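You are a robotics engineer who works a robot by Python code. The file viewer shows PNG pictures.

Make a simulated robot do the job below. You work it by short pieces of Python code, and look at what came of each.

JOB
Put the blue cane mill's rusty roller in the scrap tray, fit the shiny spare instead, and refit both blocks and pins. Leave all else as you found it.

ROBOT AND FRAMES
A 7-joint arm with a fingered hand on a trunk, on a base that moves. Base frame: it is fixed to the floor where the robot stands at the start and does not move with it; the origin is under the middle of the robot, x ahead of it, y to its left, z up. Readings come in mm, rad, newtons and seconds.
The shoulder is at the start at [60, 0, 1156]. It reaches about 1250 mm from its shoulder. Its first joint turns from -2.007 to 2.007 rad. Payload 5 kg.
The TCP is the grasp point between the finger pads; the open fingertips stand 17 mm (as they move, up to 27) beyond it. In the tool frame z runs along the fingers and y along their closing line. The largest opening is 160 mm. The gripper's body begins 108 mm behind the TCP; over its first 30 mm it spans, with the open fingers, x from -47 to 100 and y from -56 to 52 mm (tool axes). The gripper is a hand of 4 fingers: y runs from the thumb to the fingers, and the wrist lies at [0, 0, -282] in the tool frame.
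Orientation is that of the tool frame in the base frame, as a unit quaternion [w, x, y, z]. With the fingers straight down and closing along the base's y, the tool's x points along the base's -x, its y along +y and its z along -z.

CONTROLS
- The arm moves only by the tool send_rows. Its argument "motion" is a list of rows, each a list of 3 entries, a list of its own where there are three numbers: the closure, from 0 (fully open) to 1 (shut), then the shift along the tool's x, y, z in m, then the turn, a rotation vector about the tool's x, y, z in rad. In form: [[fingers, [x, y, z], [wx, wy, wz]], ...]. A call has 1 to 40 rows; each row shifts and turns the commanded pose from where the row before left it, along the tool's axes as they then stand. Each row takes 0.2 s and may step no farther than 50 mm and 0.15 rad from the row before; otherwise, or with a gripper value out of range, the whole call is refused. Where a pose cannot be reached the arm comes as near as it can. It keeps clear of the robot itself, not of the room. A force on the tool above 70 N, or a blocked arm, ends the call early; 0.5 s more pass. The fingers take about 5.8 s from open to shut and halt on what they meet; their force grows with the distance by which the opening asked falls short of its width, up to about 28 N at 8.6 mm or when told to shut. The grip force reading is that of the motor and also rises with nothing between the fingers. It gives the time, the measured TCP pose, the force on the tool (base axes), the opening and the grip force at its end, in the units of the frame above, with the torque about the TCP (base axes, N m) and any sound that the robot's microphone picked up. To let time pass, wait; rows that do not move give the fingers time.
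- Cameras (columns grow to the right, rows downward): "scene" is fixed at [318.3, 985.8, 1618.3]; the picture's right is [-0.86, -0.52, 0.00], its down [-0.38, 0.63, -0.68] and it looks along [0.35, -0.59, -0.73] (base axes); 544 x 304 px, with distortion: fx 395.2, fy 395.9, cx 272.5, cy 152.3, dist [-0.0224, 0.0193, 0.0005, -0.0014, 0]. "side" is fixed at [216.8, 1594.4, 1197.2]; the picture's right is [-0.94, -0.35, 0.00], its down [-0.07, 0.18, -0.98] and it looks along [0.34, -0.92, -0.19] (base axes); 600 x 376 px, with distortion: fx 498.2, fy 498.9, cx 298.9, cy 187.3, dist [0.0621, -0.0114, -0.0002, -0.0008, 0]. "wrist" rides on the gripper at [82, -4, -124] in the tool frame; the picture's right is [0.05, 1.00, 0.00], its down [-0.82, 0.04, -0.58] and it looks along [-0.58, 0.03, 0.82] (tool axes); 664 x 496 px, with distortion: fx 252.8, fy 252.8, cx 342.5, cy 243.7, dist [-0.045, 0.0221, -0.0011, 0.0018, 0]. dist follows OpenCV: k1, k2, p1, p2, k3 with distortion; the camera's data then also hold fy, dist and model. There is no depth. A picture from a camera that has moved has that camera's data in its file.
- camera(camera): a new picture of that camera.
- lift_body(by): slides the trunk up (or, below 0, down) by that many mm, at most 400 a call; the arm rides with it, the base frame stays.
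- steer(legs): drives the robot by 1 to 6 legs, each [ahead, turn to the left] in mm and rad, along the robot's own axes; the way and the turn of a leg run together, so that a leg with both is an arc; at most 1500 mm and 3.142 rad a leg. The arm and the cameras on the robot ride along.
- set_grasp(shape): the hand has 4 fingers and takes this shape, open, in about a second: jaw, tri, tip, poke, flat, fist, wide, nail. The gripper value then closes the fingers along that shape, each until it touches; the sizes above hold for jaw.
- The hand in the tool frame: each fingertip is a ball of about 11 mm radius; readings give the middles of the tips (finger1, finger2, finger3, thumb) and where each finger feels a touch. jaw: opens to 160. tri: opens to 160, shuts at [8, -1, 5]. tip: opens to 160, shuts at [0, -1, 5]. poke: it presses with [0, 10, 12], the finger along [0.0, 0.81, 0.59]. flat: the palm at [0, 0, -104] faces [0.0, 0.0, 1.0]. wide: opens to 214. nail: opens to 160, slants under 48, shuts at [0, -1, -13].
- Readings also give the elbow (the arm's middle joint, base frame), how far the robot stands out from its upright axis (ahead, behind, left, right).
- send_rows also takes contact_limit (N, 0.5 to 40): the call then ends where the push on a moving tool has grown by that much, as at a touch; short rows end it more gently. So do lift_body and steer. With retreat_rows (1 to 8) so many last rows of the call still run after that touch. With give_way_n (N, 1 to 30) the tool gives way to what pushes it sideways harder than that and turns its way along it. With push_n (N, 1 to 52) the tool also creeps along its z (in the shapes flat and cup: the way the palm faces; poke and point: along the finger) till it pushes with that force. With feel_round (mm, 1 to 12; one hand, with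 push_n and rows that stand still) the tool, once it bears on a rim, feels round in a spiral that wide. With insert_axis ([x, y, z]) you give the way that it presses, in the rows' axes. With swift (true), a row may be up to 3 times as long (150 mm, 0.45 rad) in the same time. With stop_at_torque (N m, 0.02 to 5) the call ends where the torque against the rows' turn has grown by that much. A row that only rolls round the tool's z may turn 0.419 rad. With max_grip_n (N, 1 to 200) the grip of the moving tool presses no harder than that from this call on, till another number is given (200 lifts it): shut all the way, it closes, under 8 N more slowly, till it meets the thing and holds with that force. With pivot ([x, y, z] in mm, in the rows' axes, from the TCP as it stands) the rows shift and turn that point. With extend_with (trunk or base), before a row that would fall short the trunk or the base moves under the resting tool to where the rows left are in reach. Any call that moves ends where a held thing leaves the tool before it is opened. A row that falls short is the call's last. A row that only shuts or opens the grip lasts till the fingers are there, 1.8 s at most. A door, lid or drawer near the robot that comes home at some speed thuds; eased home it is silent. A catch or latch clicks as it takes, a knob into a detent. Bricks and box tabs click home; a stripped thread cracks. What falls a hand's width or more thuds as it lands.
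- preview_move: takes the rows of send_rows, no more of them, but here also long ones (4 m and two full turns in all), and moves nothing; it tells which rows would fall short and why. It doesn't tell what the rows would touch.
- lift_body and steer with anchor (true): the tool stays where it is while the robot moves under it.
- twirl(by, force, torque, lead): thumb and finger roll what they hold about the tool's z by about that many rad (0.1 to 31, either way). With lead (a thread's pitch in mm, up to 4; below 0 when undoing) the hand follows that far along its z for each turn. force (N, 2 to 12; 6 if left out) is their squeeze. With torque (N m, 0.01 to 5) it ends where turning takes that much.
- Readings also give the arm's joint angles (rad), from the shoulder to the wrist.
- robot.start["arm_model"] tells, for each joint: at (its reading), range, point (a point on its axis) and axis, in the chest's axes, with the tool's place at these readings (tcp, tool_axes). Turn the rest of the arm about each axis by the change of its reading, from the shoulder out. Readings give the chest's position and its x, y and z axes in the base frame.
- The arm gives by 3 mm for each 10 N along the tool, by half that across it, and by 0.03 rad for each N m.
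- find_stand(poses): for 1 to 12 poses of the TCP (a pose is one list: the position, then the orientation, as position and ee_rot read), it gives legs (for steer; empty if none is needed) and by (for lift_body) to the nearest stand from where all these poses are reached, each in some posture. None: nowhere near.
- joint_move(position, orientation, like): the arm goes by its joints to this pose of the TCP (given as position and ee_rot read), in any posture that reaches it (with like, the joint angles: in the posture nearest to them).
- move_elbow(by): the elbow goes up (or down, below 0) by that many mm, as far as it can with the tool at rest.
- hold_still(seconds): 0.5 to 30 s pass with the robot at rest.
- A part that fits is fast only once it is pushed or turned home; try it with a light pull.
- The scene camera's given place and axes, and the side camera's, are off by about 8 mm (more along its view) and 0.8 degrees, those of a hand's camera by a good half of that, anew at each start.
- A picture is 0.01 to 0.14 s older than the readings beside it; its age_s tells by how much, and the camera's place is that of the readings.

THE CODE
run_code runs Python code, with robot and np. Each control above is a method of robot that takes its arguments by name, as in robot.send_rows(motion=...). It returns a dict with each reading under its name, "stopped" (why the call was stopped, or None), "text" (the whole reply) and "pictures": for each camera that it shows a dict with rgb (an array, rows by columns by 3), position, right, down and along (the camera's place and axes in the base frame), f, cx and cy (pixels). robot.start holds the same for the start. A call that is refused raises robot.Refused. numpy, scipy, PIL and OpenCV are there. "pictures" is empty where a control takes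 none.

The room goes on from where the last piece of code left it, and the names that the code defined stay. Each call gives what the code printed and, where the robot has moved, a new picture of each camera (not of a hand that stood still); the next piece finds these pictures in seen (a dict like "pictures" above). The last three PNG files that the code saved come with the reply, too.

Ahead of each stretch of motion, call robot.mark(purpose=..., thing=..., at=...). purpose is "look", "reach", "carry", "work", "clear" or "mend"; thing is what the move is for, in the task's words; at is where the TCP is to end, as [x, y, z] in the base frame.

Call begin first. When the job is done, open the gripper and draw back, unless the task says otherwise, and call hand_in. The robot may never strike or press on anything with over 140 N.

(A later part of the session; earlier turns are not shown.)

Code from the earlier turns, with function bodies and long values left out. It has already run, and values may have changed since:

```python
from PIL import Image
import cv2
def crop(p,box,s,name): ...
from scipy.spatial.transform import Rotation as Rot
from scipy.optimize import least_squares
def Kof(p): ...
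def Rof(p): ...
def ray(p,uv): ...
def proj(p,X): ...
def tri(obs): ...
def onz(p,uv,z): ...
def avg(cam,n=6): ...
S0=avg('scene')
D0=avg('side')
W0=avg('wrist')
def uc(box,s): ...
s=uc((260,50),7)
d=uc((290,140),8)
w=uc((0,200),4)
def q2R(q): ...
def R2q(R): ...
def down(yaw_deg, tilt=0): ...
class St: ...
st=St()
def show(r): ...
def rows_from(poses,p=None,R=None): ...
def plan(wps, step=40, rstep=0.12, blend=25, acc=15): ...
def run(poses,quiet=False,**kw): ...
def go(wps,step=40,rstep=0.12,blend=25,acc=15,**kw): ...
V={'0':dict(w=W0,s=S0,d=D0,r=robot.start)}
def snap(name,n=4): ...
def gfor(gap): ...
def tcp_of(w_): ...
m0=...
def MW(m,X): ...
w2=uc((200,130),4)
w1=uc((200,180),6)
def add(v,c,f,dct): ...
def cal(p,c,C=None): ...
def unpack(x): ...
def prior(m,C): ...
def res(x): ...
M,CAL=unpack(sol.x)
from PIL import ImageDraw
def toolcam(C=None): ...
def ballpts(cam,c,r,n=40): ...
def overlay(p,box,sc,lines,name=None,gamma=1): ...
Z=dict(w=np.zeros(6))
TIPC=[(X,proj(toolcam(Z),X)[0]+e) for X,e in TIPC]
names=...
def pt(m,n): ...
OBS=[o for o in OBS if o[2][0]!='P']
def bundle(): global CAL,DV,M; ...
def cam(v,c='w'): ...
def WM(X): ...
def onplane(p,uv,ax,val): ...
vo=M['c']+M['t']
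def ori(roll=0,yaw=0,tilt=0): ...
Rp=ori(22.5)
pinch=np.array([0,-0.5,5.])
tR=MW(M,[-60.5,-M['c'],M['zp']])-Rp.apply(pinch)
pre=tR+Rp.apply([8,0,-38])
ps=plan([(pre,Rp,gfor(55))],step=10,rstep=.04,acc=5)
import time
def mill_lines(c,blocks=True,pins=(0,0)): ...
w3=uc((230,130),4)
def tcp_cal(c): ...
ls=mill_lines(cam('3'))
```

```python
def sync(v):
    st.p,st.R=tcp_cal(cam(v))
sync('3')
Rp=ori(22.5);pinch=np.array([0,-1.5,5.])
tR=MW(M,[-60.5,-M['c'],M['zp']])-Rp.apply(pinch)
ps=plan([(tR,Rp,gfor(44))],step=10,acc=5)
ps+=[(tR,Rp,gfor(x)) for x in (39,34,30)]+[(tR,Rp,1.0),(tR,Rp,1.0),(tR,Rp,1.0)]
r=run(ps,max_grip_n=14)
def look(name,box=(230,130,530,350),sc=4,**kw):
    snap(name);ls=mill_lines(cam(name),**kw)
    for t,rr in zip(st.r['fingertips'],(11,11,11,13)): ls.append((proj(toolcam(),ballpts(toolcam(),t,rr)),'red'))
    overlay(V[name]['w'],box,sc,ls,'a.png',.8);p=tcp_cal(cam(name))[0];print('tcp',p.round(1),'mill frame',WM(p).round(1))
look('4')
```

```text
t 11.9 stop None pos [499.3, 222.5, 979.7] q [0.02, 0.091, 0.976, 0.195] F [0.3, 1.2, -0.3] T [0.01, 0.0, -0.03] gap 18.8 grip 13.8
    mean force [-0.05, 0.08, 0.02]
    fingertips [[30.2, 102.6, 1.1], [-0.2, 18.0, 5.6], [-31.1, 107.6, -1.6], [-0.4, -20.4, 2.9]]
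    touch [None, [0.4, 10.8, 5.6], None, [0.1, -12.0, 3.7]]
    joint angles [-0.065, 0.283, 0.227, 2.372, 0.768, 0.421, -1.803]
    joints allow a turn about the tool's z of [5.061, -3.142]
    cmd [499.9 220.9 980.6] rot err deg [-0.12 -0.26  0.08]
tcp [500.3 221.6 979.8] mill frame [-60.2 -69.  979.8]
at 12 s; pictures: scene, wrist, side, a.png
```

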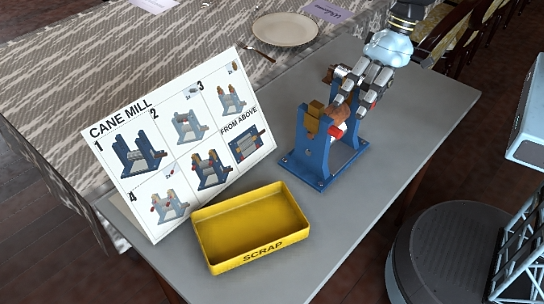

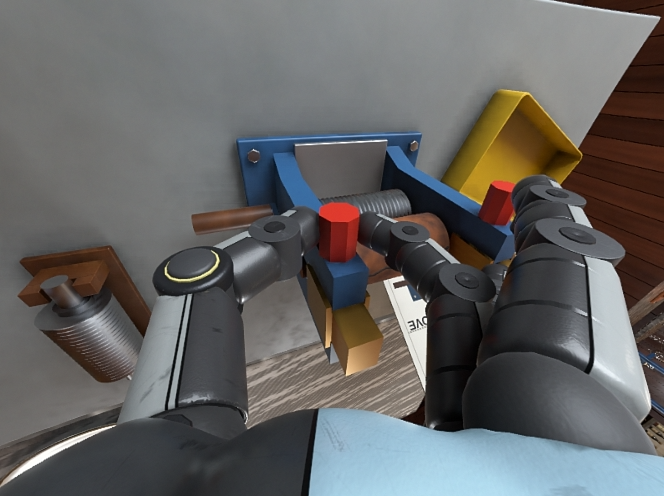

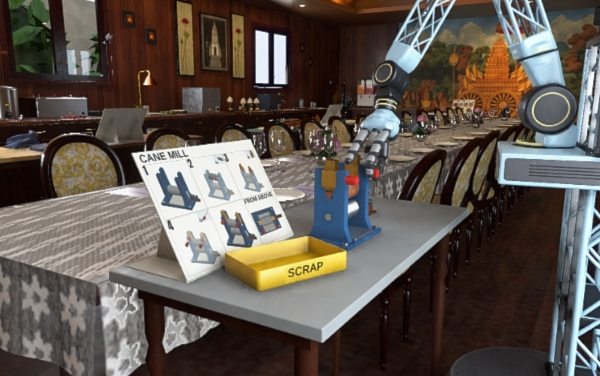

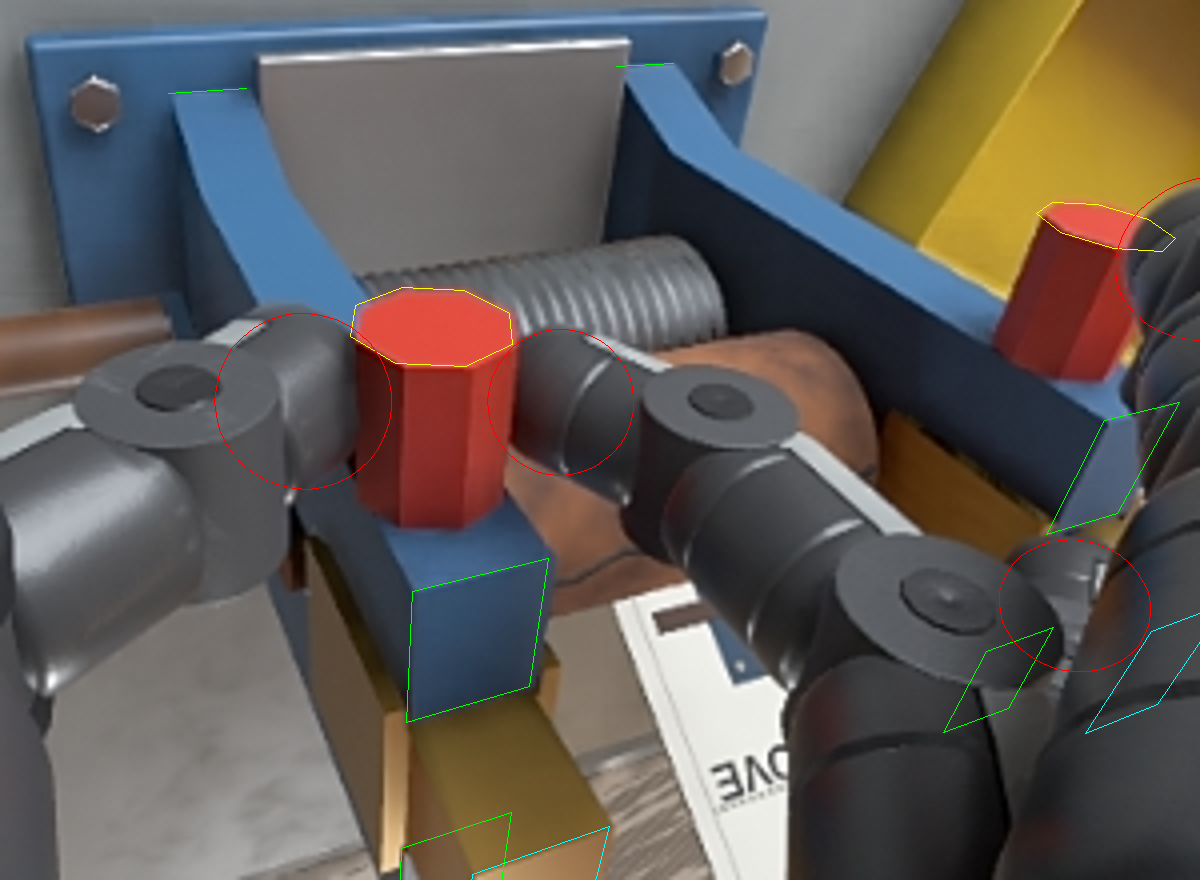

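```python
def f0(x,y): return (210+(1200-x-.5)/6-.5,290+(840-y-.5)/6-.5)
src=np.float32([f0(783,445),f0(1011,481),f0(975,620),f0(755,585)])
k=4;dst=np.float32([[(-v_+140)*k,(-u_+90)*k] for u_,v_ in((60.3,100.1),(60.3,-100.1),(-60.3,-100.1),(-60.3,100.1))])
H=cv2.getPerspectiveTransform(src,dst)
im=Image.fromarray(cv2.warpPerspective(W0['rgb'].astype(np.uint8),H,(300*k,180*k),flags=cv2.INTER_CUBIC));dr=ImageDraw.Draw(im)
for u_ in(-73,-45,0,45,55): dr.line([(0,(90-u_)*k),(1200,(90-u_)*k)],fill='lime');dr.text((2,(90-u_)*k),str(u_),fill='red')
im.save('a.png')
im=Image.fromarray(W0['rgb'].astype(np.uint8)).crop((335,335,395,395)).rotate(180); im.resize((960,960),Image.BICUBIC).save('b.png')
```

```text
at 12 s; pictures: a.png, b.png
```

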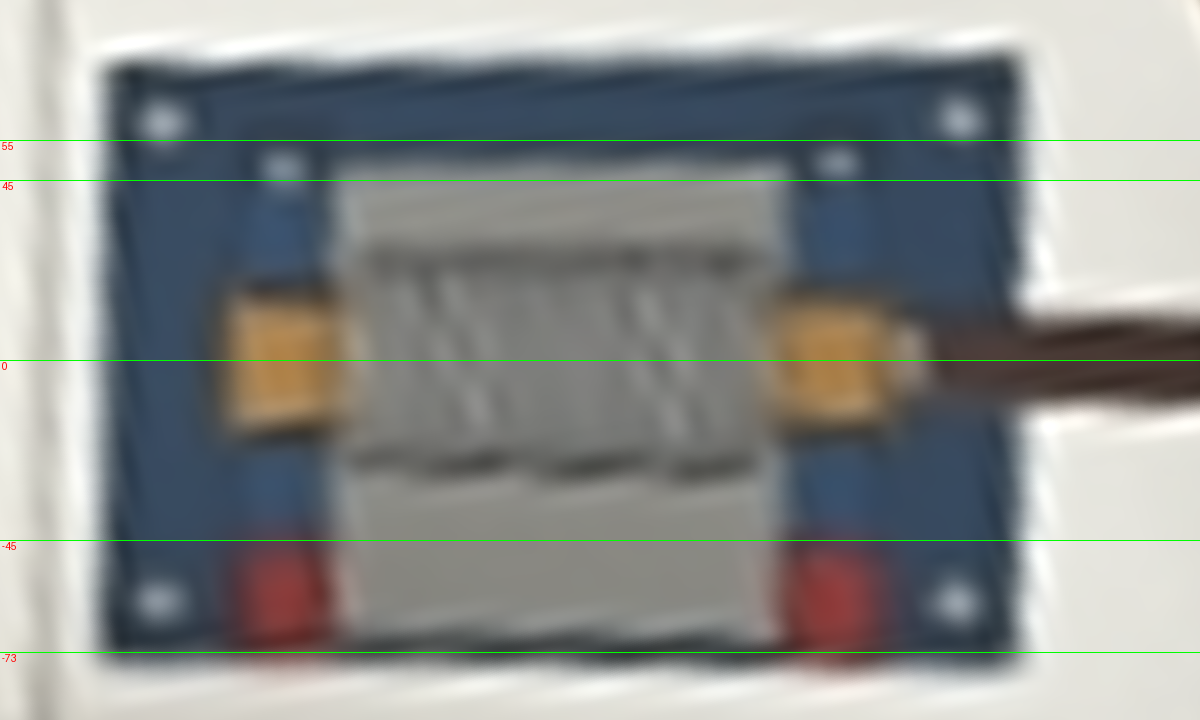

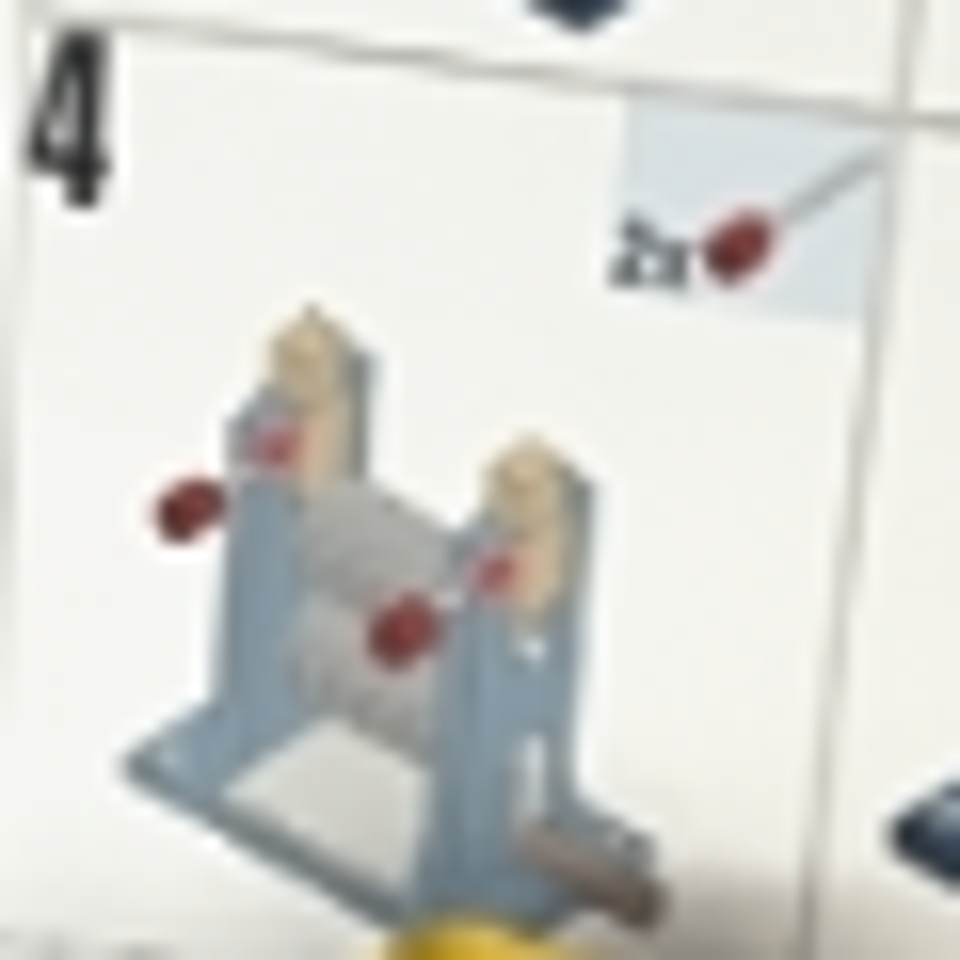

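```python
sync('4')
U=MW(M,[1,0,0])-MW(M,[0,0,0]);Vv=MW(M,[0,1,0])-MW(M,[0,0,0]);Zz=np.array([0,0,1.])
holdR=st.p.copy()
tgt=st.p-66*U
robot.mark(purpose='work',thing='right pin',at=tgt.tolist())
r=go([(tgt,)],step=5,acc=2,contact_limit=16)
look('5',pins=(0,66),box=(230,170,530,390))
crop(V['5']['d'],(305,140,425,220),9,'b.png')
```

```text
t 15.4 stop None pos [433.7, 235.6, 979.7] q [0.02, 0.091, 0.976, 0.195] F [0.0, 0.1, 0.2] T [0.01, 0.0, -0.01] gap 18.8 grip 13.8
    fingertips [[29.5, 94.8, 3.5], [-0.2, 18.0, 5.6], [-30.8, 95.1, 5.0], [-0.4, -20.4, 2.9]]
    touch [None, [-0.3, 11.4, 5.9], None, [0.0, -11.2, 4.3]]
    joint angles [-0.059, 0.204, 0.311, 2.505, 0.883, 0.354, -1.85]
    joints allow a turn about the tool's z of [5.061, -3.142]
    cmd [435.4 233.7 979.8] rot err deg [ 0.01 -0.06  0.1 ]
tcp [434.9 234.6 979. ] mill frame [-126.9  -68.1  979. ]
at 15 s; pictures: scene, wrist, side, a.png, b.png
```

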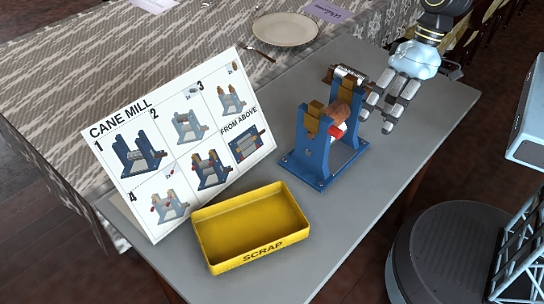

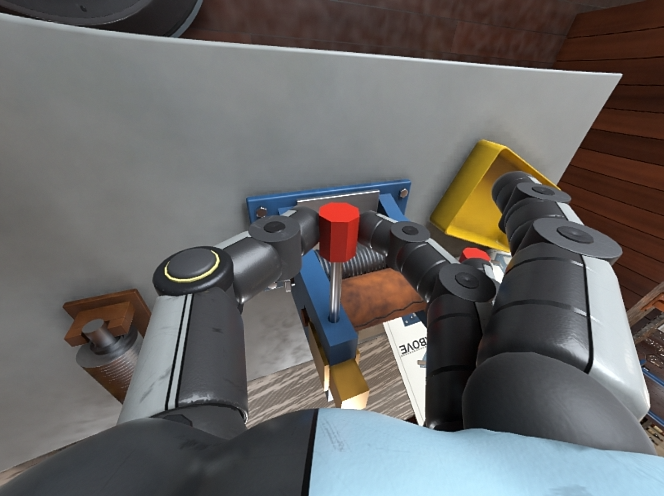

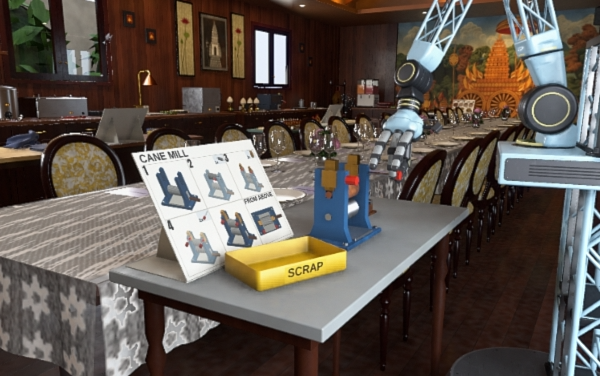

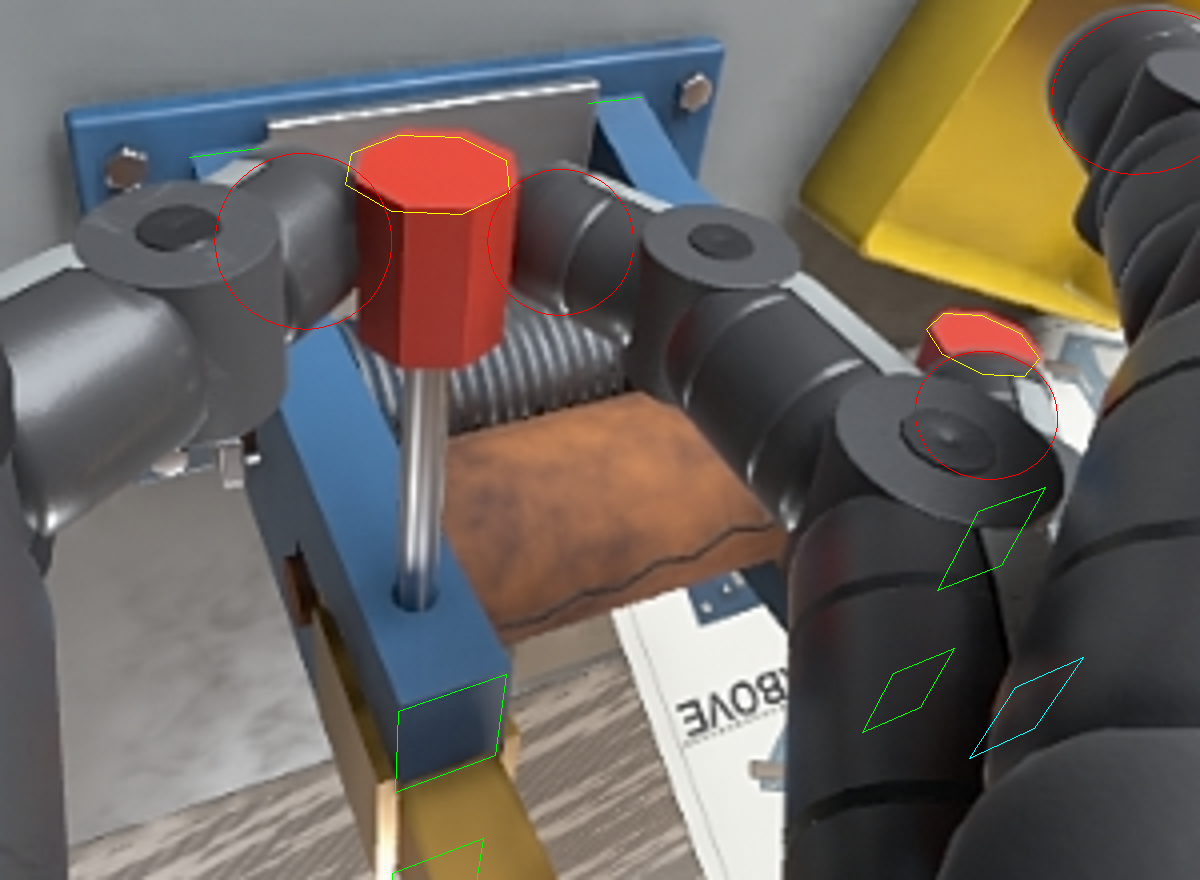

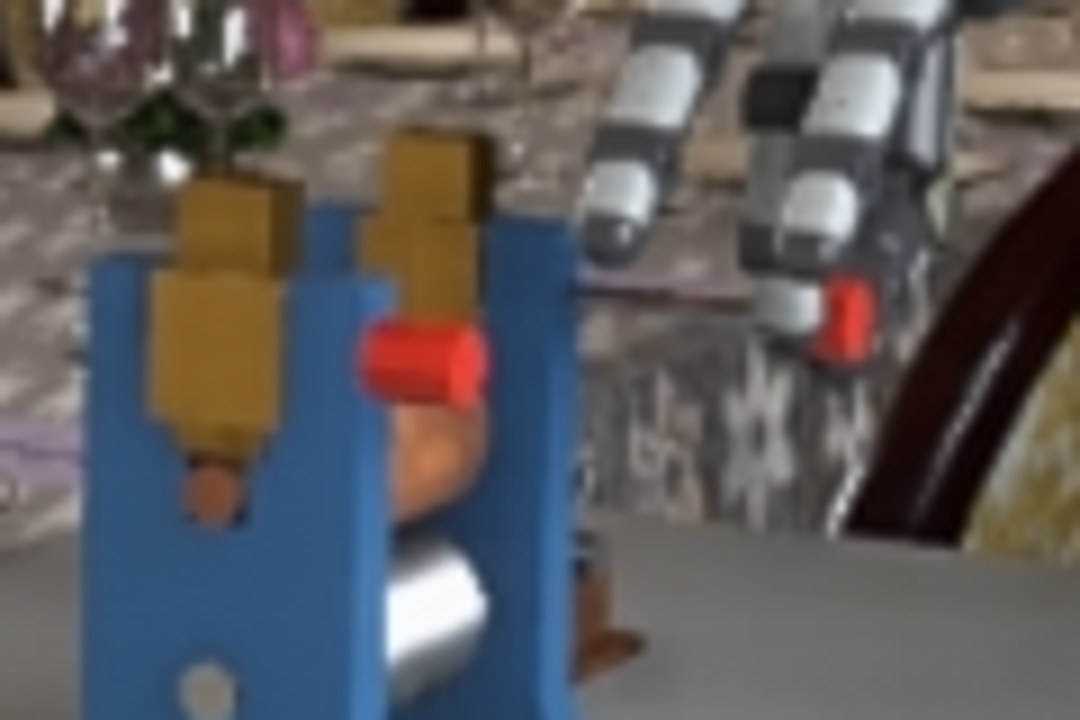

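```python
def pitch(deg): return Rot.from_rotvec(-Vv*np.radians(deg))  # + : the head end goes down
print(pitch(4).apply(-U))
tgt=st.p-3.3*U-6*Zz
Rd=pitch(4)*st.R
robot.mark(purpose='work',thing='right pin',at=tgt.tolist())
ps=plan([(st.p-3.3*U-1*Zz,),(tgt,Rd)],step=1.5,rstep=.02,acc=1.5);ps+=[ps[-1]]*3
r=run(ps,contact_limit=2)
look('6',pins=(0,69.5),box=(230,170,530,390))
crop(V['6']['w'],(305,290,365,350),14,'b.png')
```

```text
[-0.9808031   0.18209697 -0.06975647]
t 17.6 stop None pos [430.3, 233.0, 973.3] q [0.054, 0.084, 0.977, 0.189] F [0.5, -1.1, 0.1] T [0.03, 0.01, 0.01] gap 18.8 grip 14.0
    mean force [-0.19, 0.16, -0.25]
    fingertips [[29.5, 94.8, 3.5], [-0.2, 18.0, 5.6], [-30.8, 95.1, 5.0], [-0.4, -20.4, 2.9]]
    touch [None, [0.0, 11.3, 6.4], None, [0.6, -12.0, 3.8]]
    joint angles [-0.028, 0.197, 0.377, 2.546, 1.012, 0.253, -1.979]
    joints allow a turn about the tool's z of [5.236, -3.316]
    cmd [432.2 234.3 973.8] rot err deg [ 0.35 -0.07  0.06]
tcp [430.1 235.1 975. ] mill frame [-131.7  -68.5  975. ]
at 18 s; pictures: scene, wrist, side, a.png, b.png
```

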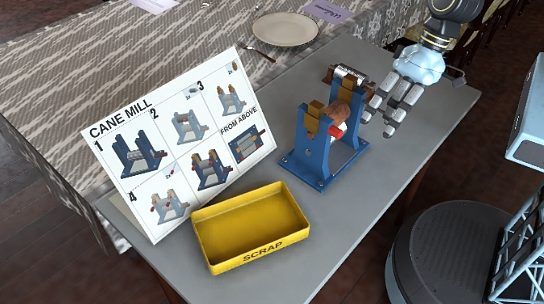

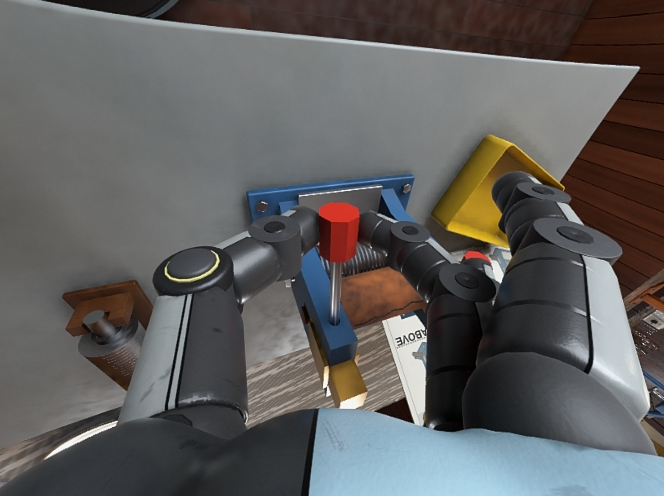

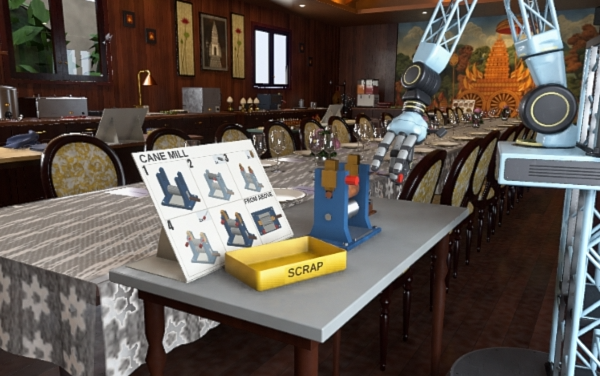

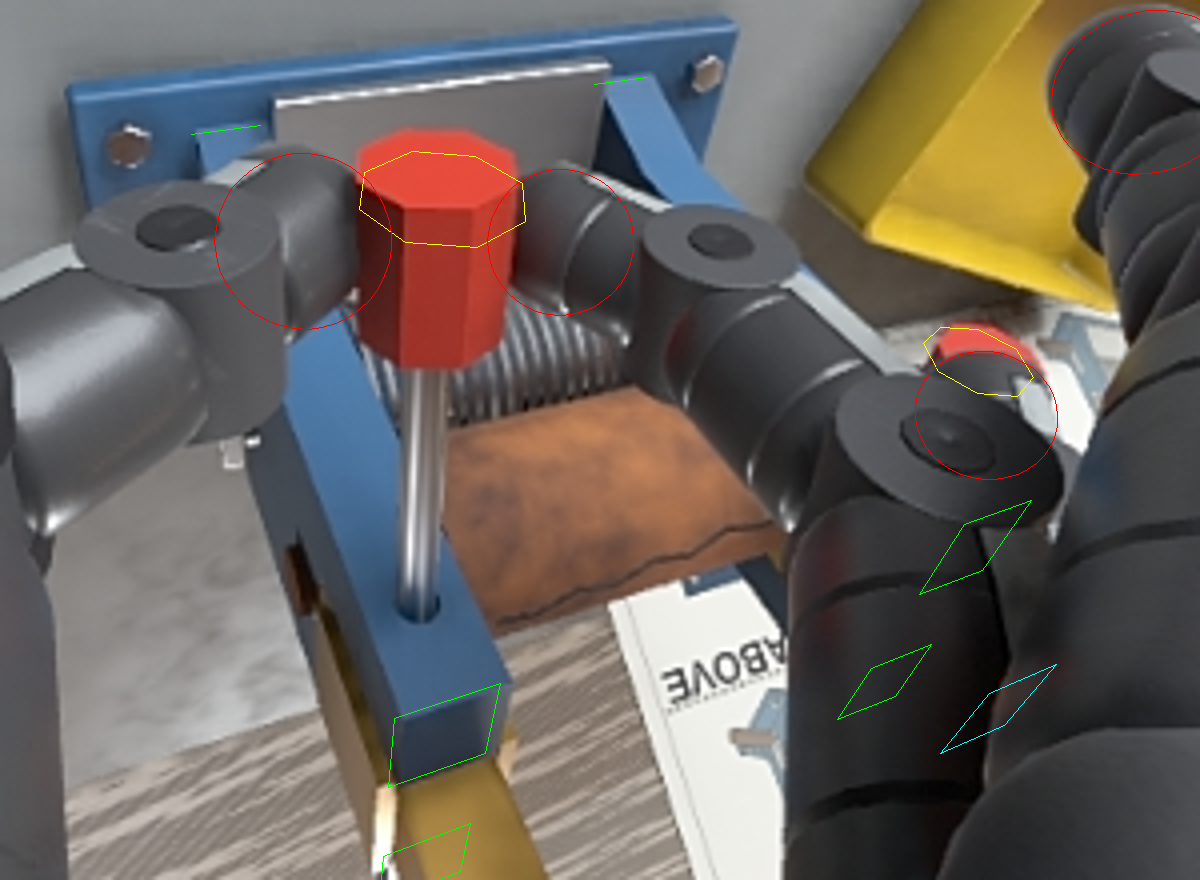

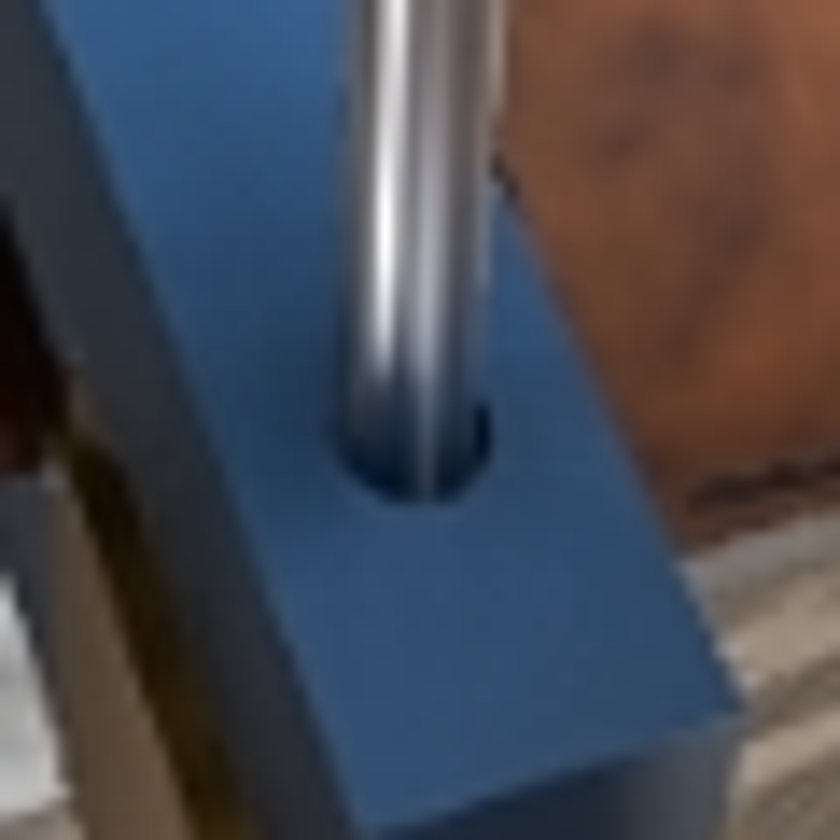

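```python
from scipy.ndimage import map_coordinates
def edges(m):
    E=[]
    for sd in(1,-1):
        vi,vo=sd*(m['c']-m['t']),sd*(m['c']+m['t']);zt=m['zt']
        for f in(-1,1):
            a,b=f*m['hw'],f*m['sw']
            E+=[([a,vi,zt],[a,vo,zt]),([b,vi,zt],[b,vo,zt]),([a,vi,zt],[b,vi,zt]),([a,vo,zt],[b,vo,zt])]
            E+=[([a,v_,zt],[a,v_,860]) for v_ in(vi,vo)]
        E+=[([-m['fu'],vi,m['zb']],[-m['fu'],vo,m['zb']])]
    return np.array(E,float)
def boxes(m,blocks,roller):
    B=[]
    for sd,S_ in((1,'L'),(-1,'R')):
        c=sd*m['c'];t=m['t']
        B+=[([-m['hw'],c-t,800],[-m['sw'],c+t,m['zt']]),([m['sw'],c-t,800],[m['hw'],c+t,m['zt']]),([-m['hw'],c-t,800],[m['hw'],c+t,925])]
        if S_ in blocks:B+=[([-16,c-12,945],[16,c+12,m['zk']+1]),([-22,c-16,945],[22,c-t-.5,m['zt']+1]),([-22,c+t+.5,945],[22,c+16,m['zt']+1])]
    B+=[([-28,-52,846],[28,52,963 if roller else 902])]
    return np.array(B,float)
def visible(o,X,B):
    d_=o-X;ok=np.ones(len(X),bool)
    for lo,hi in B:
        t1=(lo+.3-X)/d_;t2=(hi-.3-X)/d_;a=np.minimum(t1,t2).max(1);b=np.maximum(t1,t2).min(1);ok&=~((a<b)&(b>0)&(a<1))
    return ok
def localize(v,blocks='LR',roller=True,verbose=True):
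    base=cal(V[v]['w'],'w');img=V[v]['w']['rgb'];X=[];T=[]
    for a,b in edges(M):
        n=max(4,int(np.linalg.norm(b-a)/(2.5 if abs(a[2]-b[2])<1 else 5)))
        for t in np.linspace(.12,.88,n):X.append(a+(b-a)*t);T.append((b-a)/np.linalg.norm(b-a))
    X=np.array(X);T=np.array(T);ok=visible(WM(base['position']),X,boxes(M,blocks,roller));X=X[ok];T=T[ok]
    Xw=MW(M,X);Xt=MW(M,X+T);dv=np.zeros(6)
    for rng in(4,3,2,1.5):
        c=cal(base,'w',dict(w=dv));uv=proj(c,Xw);tt=proj(c,Xt)-uv;tt/=np.linalg.norm(tt,axis=1)[:,None];nn=np.c_[-tt[:,1],tt[:,0]]
        ss=np.arange(-rng-1.5,rng+1.51,.25);Q=uv[:,None]+ss[None,:,None]*nn[:,None]
        pr=np.stack([map_coordinates(img[...,k],[Q[...,1],Q[...,0]],order=1,mode='nearest') for k in range(3)],-1)
        g=np.linalg.norm(pr[:,4:]-pr[:,:-4],axis=2);sg=ss[2:-2];idx=[];tg=[]
        for i in range(len(uv)):
            if not(3<uv[i,0]<660 and 3<uv[i,1]<405):continue
            j=np.argmax(g[i,4:-4])+4
            if g[i,j]<9 or j in(4,len(sg)-5):continue
            sides=[pr[i,max(j+2-7,0)],pr[i,min(j+2+7,len(ss)-1)]]
            if not any(q[2]>1.35*q[0]+4 for q in sides):continue
            ww=np.maximum(g[i,j-4:j+5]-.5*g[i,j],0);idx.append(i);tg.append(uv[i]+nn[i]*(ww@sg[j-4:j+5])/ww.sum())
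        idx=np.array(idx);tg=np.array(tg)
        f=lambda e:np.r_[((proj(cal(base,'w',dict(w=e)),Xw[idx])-tg)*nn[idx]).sum(1)/.5]
        def ff(e):
            r_=f(e);return np.r_[np.sign(r_)*np.sqrt(np.log1p(r_**2))*.8,e/[1,1,1,.12,.12,.12]]
        dv=least_squares(ff,dv+1e-3).x
    DV[v]=dv;p=tcp_cal(cam(v))[0]
    if verbose:print(v,'n',len(idx),'med px',np.median(abs(f(dv))*.5).round(2),'dv',dv.round(2),'tcp(mill)',WM(p).round(1))
for v in '23456': localize(v)
def head_in_mill(v,Xtool): p,R=tcp_cal(cam(v));return WM(p+R.apply(Xtool))
for v in '456':print(head_in_mill(v,[0,-.5,5]).round(1))
overlay(V['6']['w'],(230,170,530,390),4,mill_lines(cam('6'),pins=(0,69.5)),'a.png',.8);
```

```text
2 n 152 med px 0.29 dv [0.63 0.24 0.2  0.07 0.01 0.04] tcp(mill) [ -98.   -26.4 1065.8]
3 n 167 med px 0.19 dv [ 0.19 -1.04  0.57  0.02  0.04  0.07] tcp(mill) [ -67.   -87.3 1015.3]
4 n 134 med px 0.19 dv [-0.12 -0.04  0.39  0.01  0.12  0.05] tcp(mill) [-60.  -69.2 979.4]
5 n 61 med px 0.16 dv [-0.39  0.92  0.8   0.09  0.07  0.03] tcp(mill) [-125.5  -68.6  978.9]
6 n 58 med px 0.17 dv [-1.47  0.47  2.28  0.12  0.08  0.01] tcp(mill) [-129.5  -69.4  973.2]
[-60.  -67.8 974.6]
[-125.4  -67.1  974.1]
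[-129.1  -68.   968.4]
at 18 s; pictures: a.png
```

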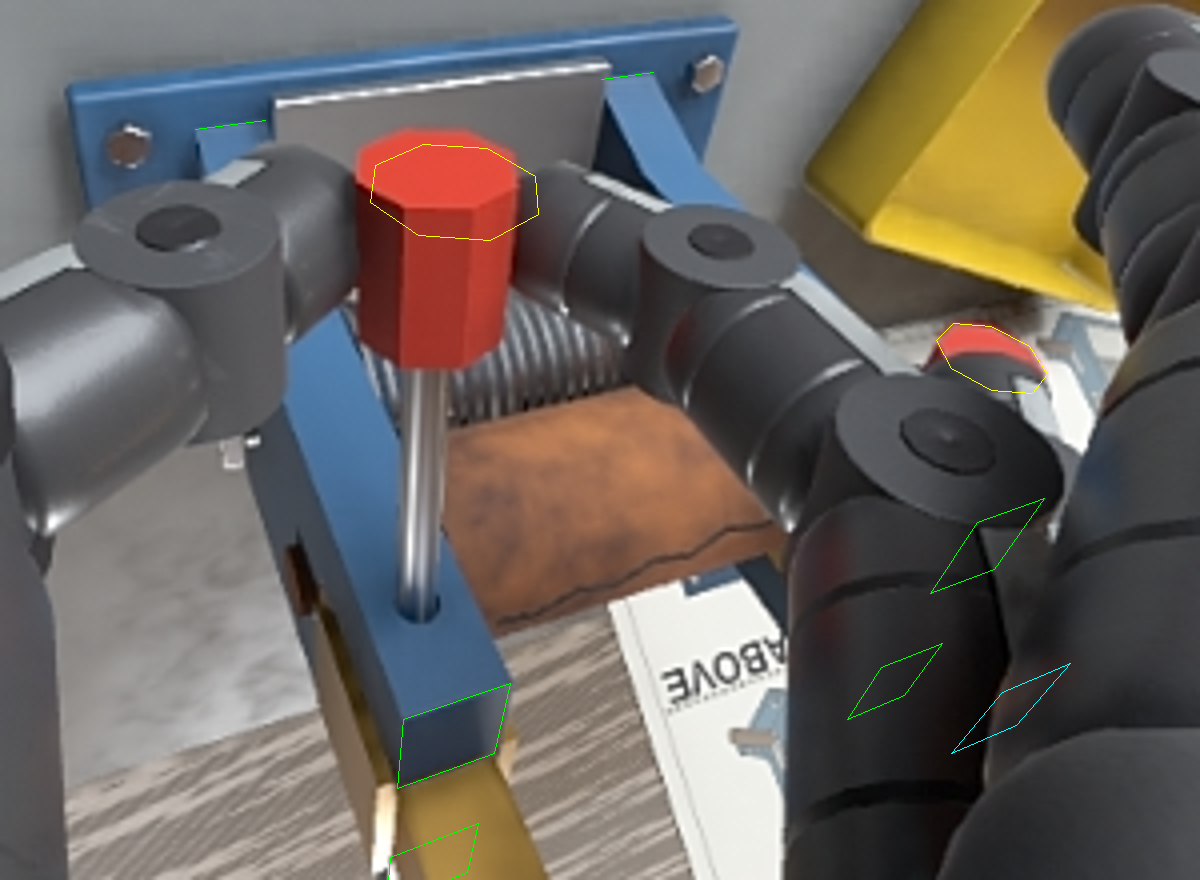

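```python
sync('6')
tgt=st.p-5*Zz+0.5*U
robot.mark(purpose='work',thing='right pin',at=tgt.tolist())
ps=plan([(tgt,pitch(2.5)*st.R)],step=.8,rstep=.02,acc=1.5);ps+=[ps[-1]]*5
r=run(ps,contact_limit=1.5)
print(r['text'])
snap('7');localize('7');print(head_in_mill('7',[0,-.5,5]).round(1))
overlay(V['7']['w'],(230,170,530,390),4,mill_lines(cam('7'),pins=(0,69.5)),'a.png',.8);
```

```text
t 18.7 stop stopped in row 3: the force on the tool changed by as much as was asked; the commanded pose now lies on the row's line, as far along as the tool got pos [429.8, 235.4, 973.6] q [0.057, 0.084, 0.976, 0.191] F [-0.3, -1.0, 0.8] T [0.0, 0.01, -0.01] gap 18.9 grip 14.2
    fingertips [[29.5, 94.8, 3.5], [-0.2, 18.0, 5.6], [-30.8, 95.1, 5.0], [-0.4, -20.4, 2.9]]
    touch [None, [-0.1, 11.1, 5.4], None, [0.2, -10.3, 4.4]]
    joint angles [-0.01, 0.201, 0.396, 2.552, 1.052, 0.243, -2.019]
    joints allow a turn about the tool's z of [5.236, -3.316]
    stopped in row 3 the force on the tool changed by as much as was asked; the commanded pose now lies on the row's line, as far along as the tool got
    cmd [429.8 235.4 973.6] rot err deg [0. 0. 0.]
clock: 18.7
position: [429.8, 235.4, 973.6]
ee_rot: [0.057, 0.084, 0.976, 0.191]
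contact_force: [-0.3, -1.0, 0.8]
ft_torque: [0.0, 0.01, -0.01]
finger_gap: 18.9
grip_force: 14.2
shape: tip
fingertips: [[29.5, 94.8, 3.5], [-0.2, 18.0, 5.6], [-30.8, 95.1, 5.0], [-0.4, -20.4, 2.9]]
touch: [-, [-0.1, 11.1, 5.4], -, [0.2, -10.3, 4.4]]
joint angles: [-0.01, 0.201, 0.396, 2.552, 1.052, 0.243, -2.019]
elbow: [196.5, 20.2, 1638.9]
joints allow a turn about the tool's z of: [5.236, -3.316]
trunk travel left (down, up): [-511.0, 479.0]
robot x, y, heading: [-4.5, -2.6, -0.0]
stands out: [487.0, 310.0, 358.0, 350.0]
chest position: [0.7, -0.0, 1156.2]
chest axes: [[1.0, 0.0, -0.0001], [0.0, 1.0, -0.0001], [0.0001, 0.0001, 1.0]]
stopped in row 3: the force on the tool changed by as much as was asked; the commanded pose now lies on the row's line, as far along as the tool got
7 n 55 med px 0.19 dv [-1.14  0.02  1.75  0.05  0.07 -0.  ] tcp(mill) [-129.3  -68.5  972.5]
[-128.9  -67.1  967.7]
at 19 s; pictures: scene, wrist, side, a.png
```

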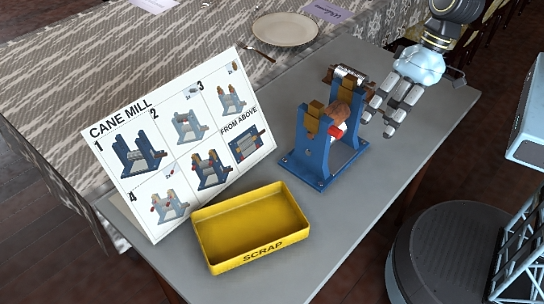

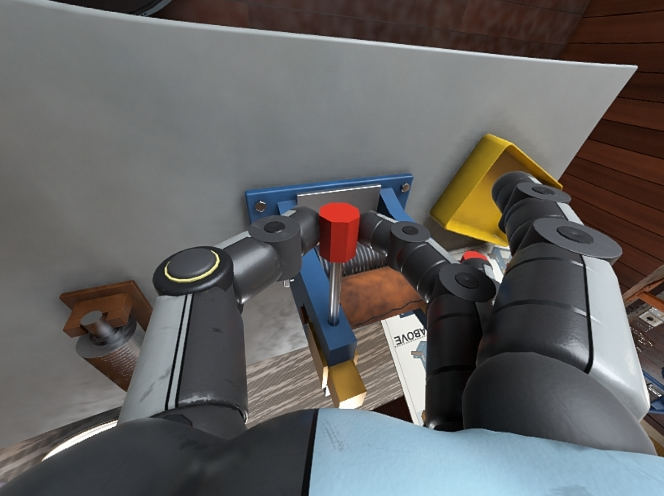

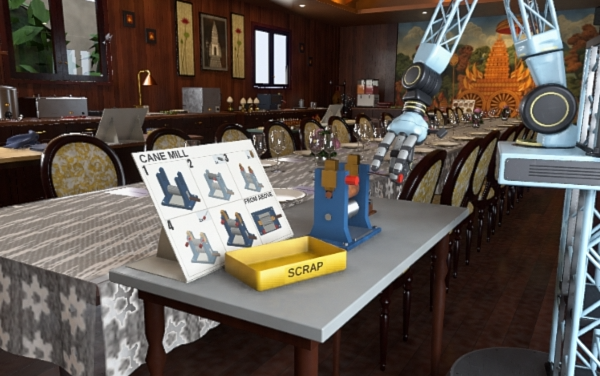

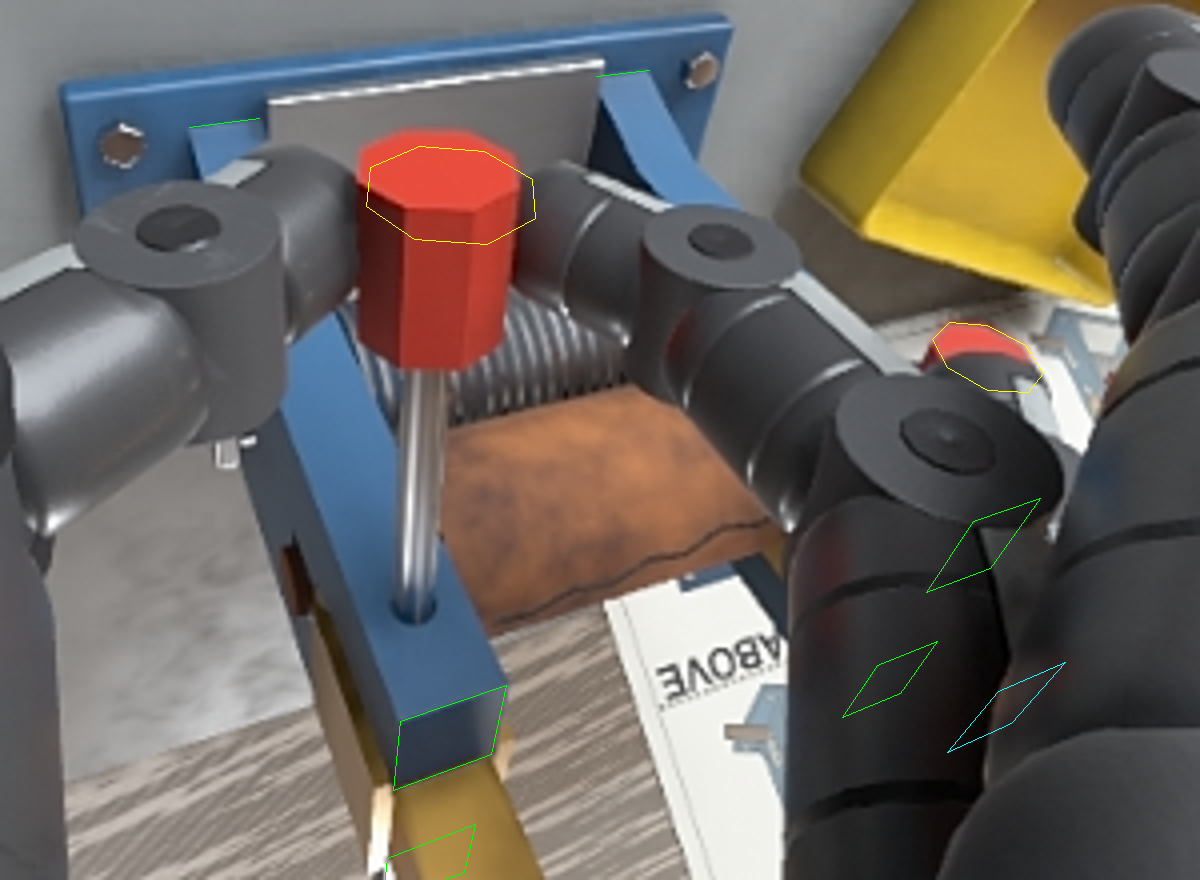

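```python
sync('7')
robot.mark(purpose='clear',thing='right pin',at=st.p.tolist())
r=run([(st.p,st.R,gfor(40))])
snap('8',n=3)
r=robot.hold_still(seconds=2);show(r)
snap('9',n=3)
def redc(p,box):
    a=p['rgb'][box[1]:box[3],box[0]:box[2]];m_=np.clip((a[...,0]-1.8*np.maximum(a[...,1],a[...,2]))/30,0,1);yy,xx=np.mgrid[box[1]:box[3],box[0]:box[2]]
    return np.round([(m_*xx).sum()/m_.sum(),(m_*yy).sum()/m_.sum(),m_.sum()],2)
for v in '789':print(redc(V[v]['w'],(290,170,390,280)))
localize('9')
overlay(V['9']['w'],(230,170,530,390),4,mill_lines(cam('9'),pins=(0,69.5)),'a.png',.8);
crop(V['9']['d'],(305,140,425,220),9,'b.png')
```

```text
t 20.4 stop None pos [429.9, 235.4, 973.5] q [0.057, 0.084, 0.976, 0.191] F [-0.4, 0.4, 0.1] T [0.04, 0.02, -0.01] gap 41.3 grip 0.0
    mean force [-0.06, -0.09, 0.72]
    fingertips [[30.0, 123.7, -14.4], [0.5, 29.8, 6.3], [-30.0, 121.2, -11.9], [0.4, -32.3, 3.9]]
    joint angles [-0.01, 0.201, 0.398, 2.552, 1.054, 0.241, -2.021]
    joints allow a turn about the tool's z of [5.236, -3.316]
    cmd [432.4 234.7 972.5] rot err deg [-0.02  0.07  0.12]
t 22.4 stop None pos [429.9, 235.4, 973.4] q [0.057, 0.084, 0.976, 0.191] F [-0.5, 0.6, 0.4] T [-0.01, -0.01, 0.02] gap 41.3 grip 0.0
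    mean force [-0.1, 0.11, -0.13]
    fingertips [[30.0, 124.3, -15.7], [0.5, 29.8, 6.3], [-29.9, 122.1, -11.6], [0.4, -32.3, 3.9]]
    joint angles [-0.01, 0.201, 0.398, 2.552, 1.054, 0.241, -2.021]
[ 339.07  231.12 2137.56]
[ 339.21  231.57 2139.92]
[ 339.2   231.59 2139.01]
9 n 68 med px 0.19 dv [-1.04 -0.04  1.8   0.04  0.07  0.  ] tcp(mill) [-129.3  -68.3  972.3]
at 22 s; pictures: scene, wrist, side, a.png, b.png
```

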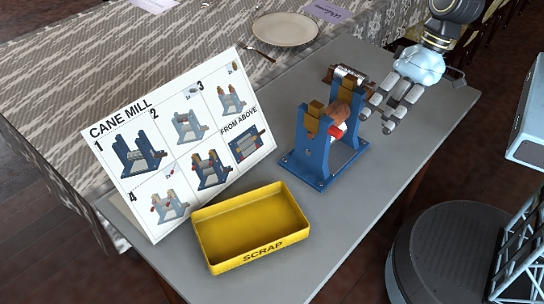

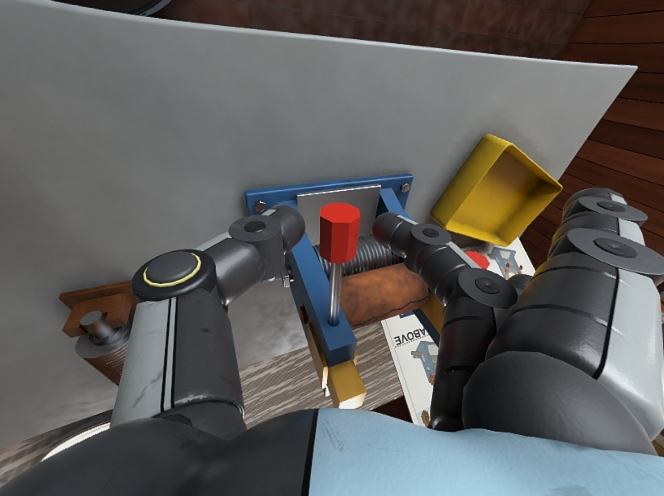

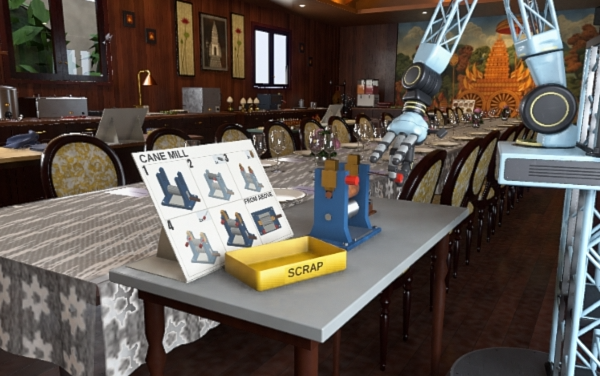

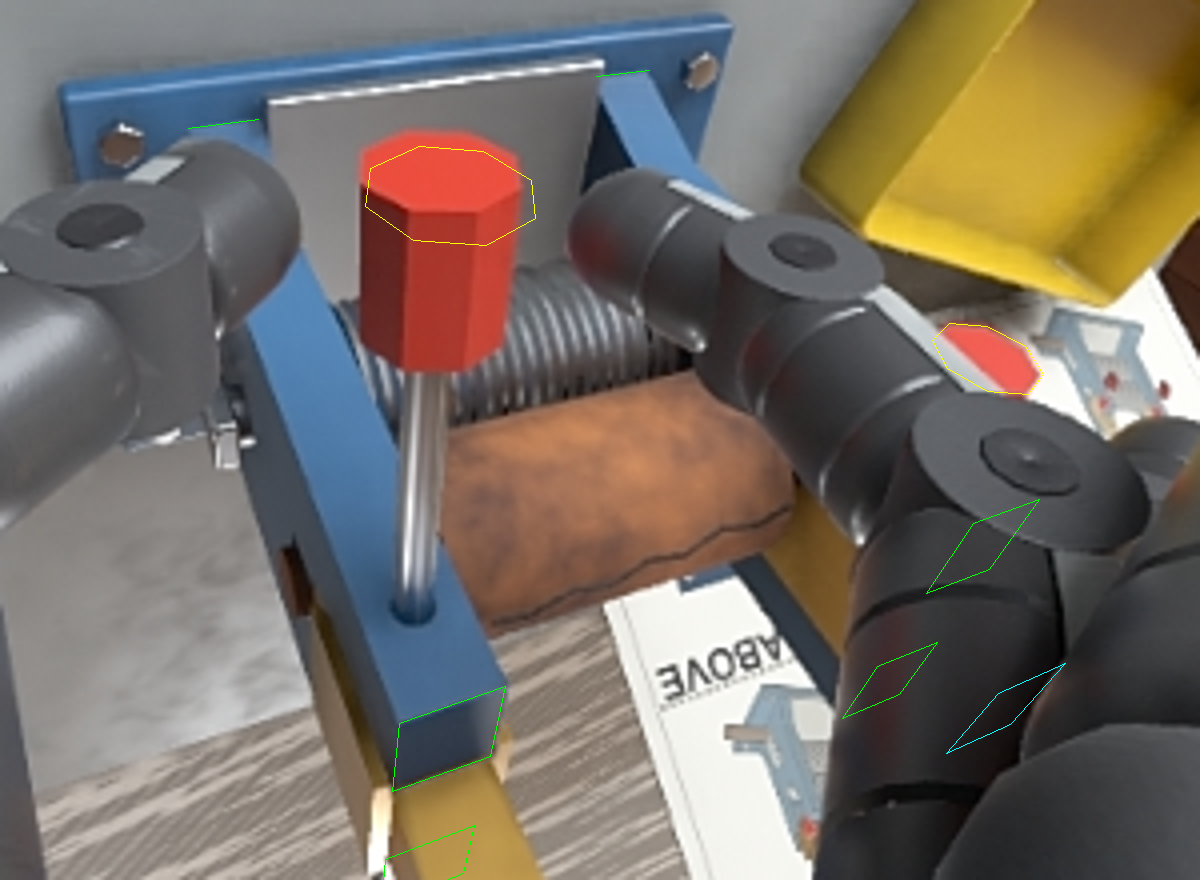

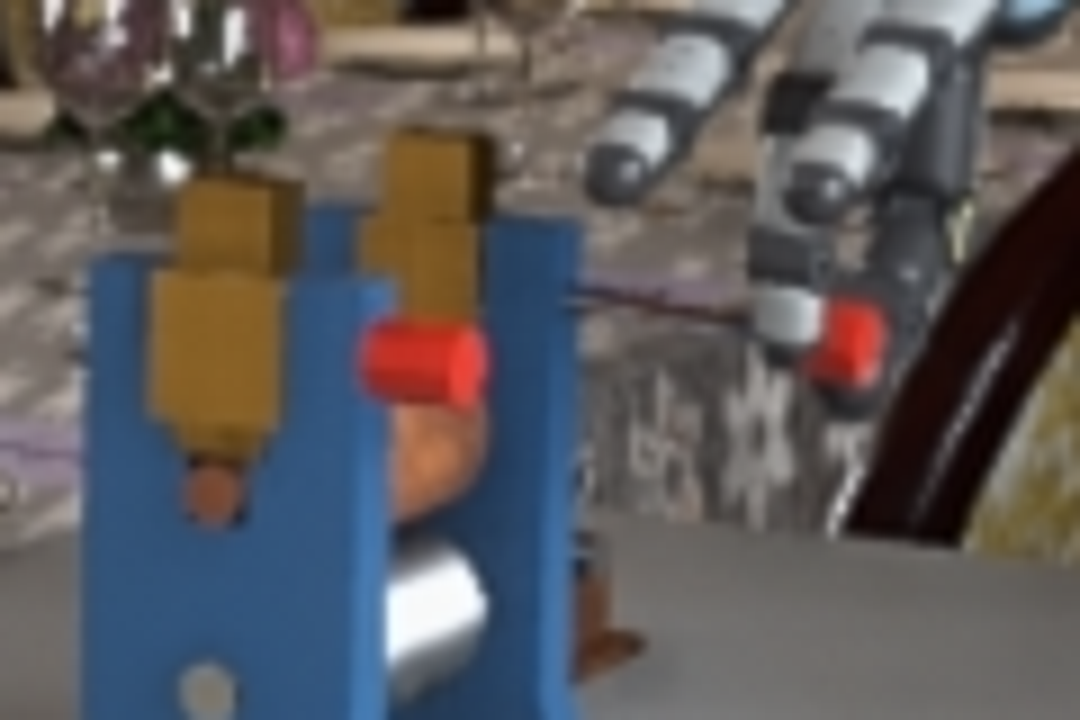

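```python
pinR_pose=tcp_cal(cam('9'))
tc=toolcam()
def tool_on_x(uv,x):
    o,d_=ray(tc,uv);return (o+d_*(x-o[0])/d_[0]).round(1)
for n,uv,x in(('thumb mid joint',(172,268),16),('outer',(132,285),15),('thumb distal joint',(255,227),13),('thumb base outer',(118,430),0),('f2 distal',(429,233),11),('f2 mid',(488,285),12),('f1 distal',(612,206),41),('f1 mid',(618,250),42)): 
    X=tool_on_x(uv,x);print(n,X,(Rot.from_euler('x',22.5,degrees=True).apply(X*[-1,1,-1])).round(0))
```

```text
thumb mid joint [ 16.  -63.6 -53.4] [-16. -79.  25.]
outer [ 15.  -73.4 -62.1] [-15. -92.  29.]
thumb distal joint [ 13.  -42.8 -17.4] [-13. -46.  -0.]
thumb base outer [  0.  -57.8 -99.7] [  0. -92.  70.]
f2 distal [ 11.   46.6 -12.3] [-11.  38.  29.]
f2 mid [ 12.   59.7 -51.4] [-12.  35.  70.]
f1 distal [ 41.  108.  -33.5] [-41.  87.  72.]
f1 mid [ 42.   79.  -66.5] [-42.  48.  92.]
at 22 s; pictures: none, as the robot has not moved
```

```python
sync('9')
Rp=ori(22.5);pinch=np.array([0,-1.2,4.8])
tL=MW(M,[-60.5,M['c'],M['zp']])-Rp.apply(pinch)
up=st.p+st.R.apply([0,0,-62]);pre=tL+Rp.apply([8,0,-50])
ps=plan([(up,None,gfor(44)),(pre,Rp,gfor(44)),(tL,Rp,gfor(44))],step=24,acc=6,blend=20)
k=int(np.argmin([np.linalg.norm(p[0]-up) for p in ps]))
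robot.mark(purpose='reach',thing='left pin',at=tL.tolist())
r=run(ps)
def look(name,box=(230,130,530,350),sc=4,blocks='LR',roller=True,pins=None,loc=True):
    snap(name,3)
    if loc: localize(name,blocks,roller)
    ls=mill_lines(cam(name),blocks=bool(blocks),pins=pins) if loc else []
    for t,rr in zip(st.r['fingertips'],(11,11,11,13)): ls.append((proj(toolcam(),ballpts(toolcam(),t,rr)),'red'))
    overlay(V[name]['w'],box,sc,ls,'a.png',.8);sync(name)
look('10',pins=(0,69));print(WM(tL))
```

```text
t 25.9 stop None pos [523.0, 356.7, 983.0] q [0.019, 0.091, 0.977, 0.193] F [-0.3, 0.1, 0.0] T [0.03, 0.0, 0.02] gap 44.7 grip 0.1
    fingertips [[30.0, 124.3, -15.7], [0.0, 32.4, 5.7], [-30.2, 124.6, -15.0], [0.2, -34.5, 3.9]]
    joint angles [-0.246, 0.387, 0.312, 2.196, 0.522, 0.36, -1.333]
    joints allow a turn about the tool's z of [4.887, -3.142]
    cmd [525.1 356.8 980.3] rot err deg [ 0.14 -0.16  0.09]
10 n 139 med px 0.16 dv [ 0.13 -0.13 -0.38  0.03  0.1   0.09] tcp(mill) [-61.5  67.5 982.5]
[-60.5         68.49932328 980.26347297]
at 26 s; pictures: scene, wrist, side, a.png
```

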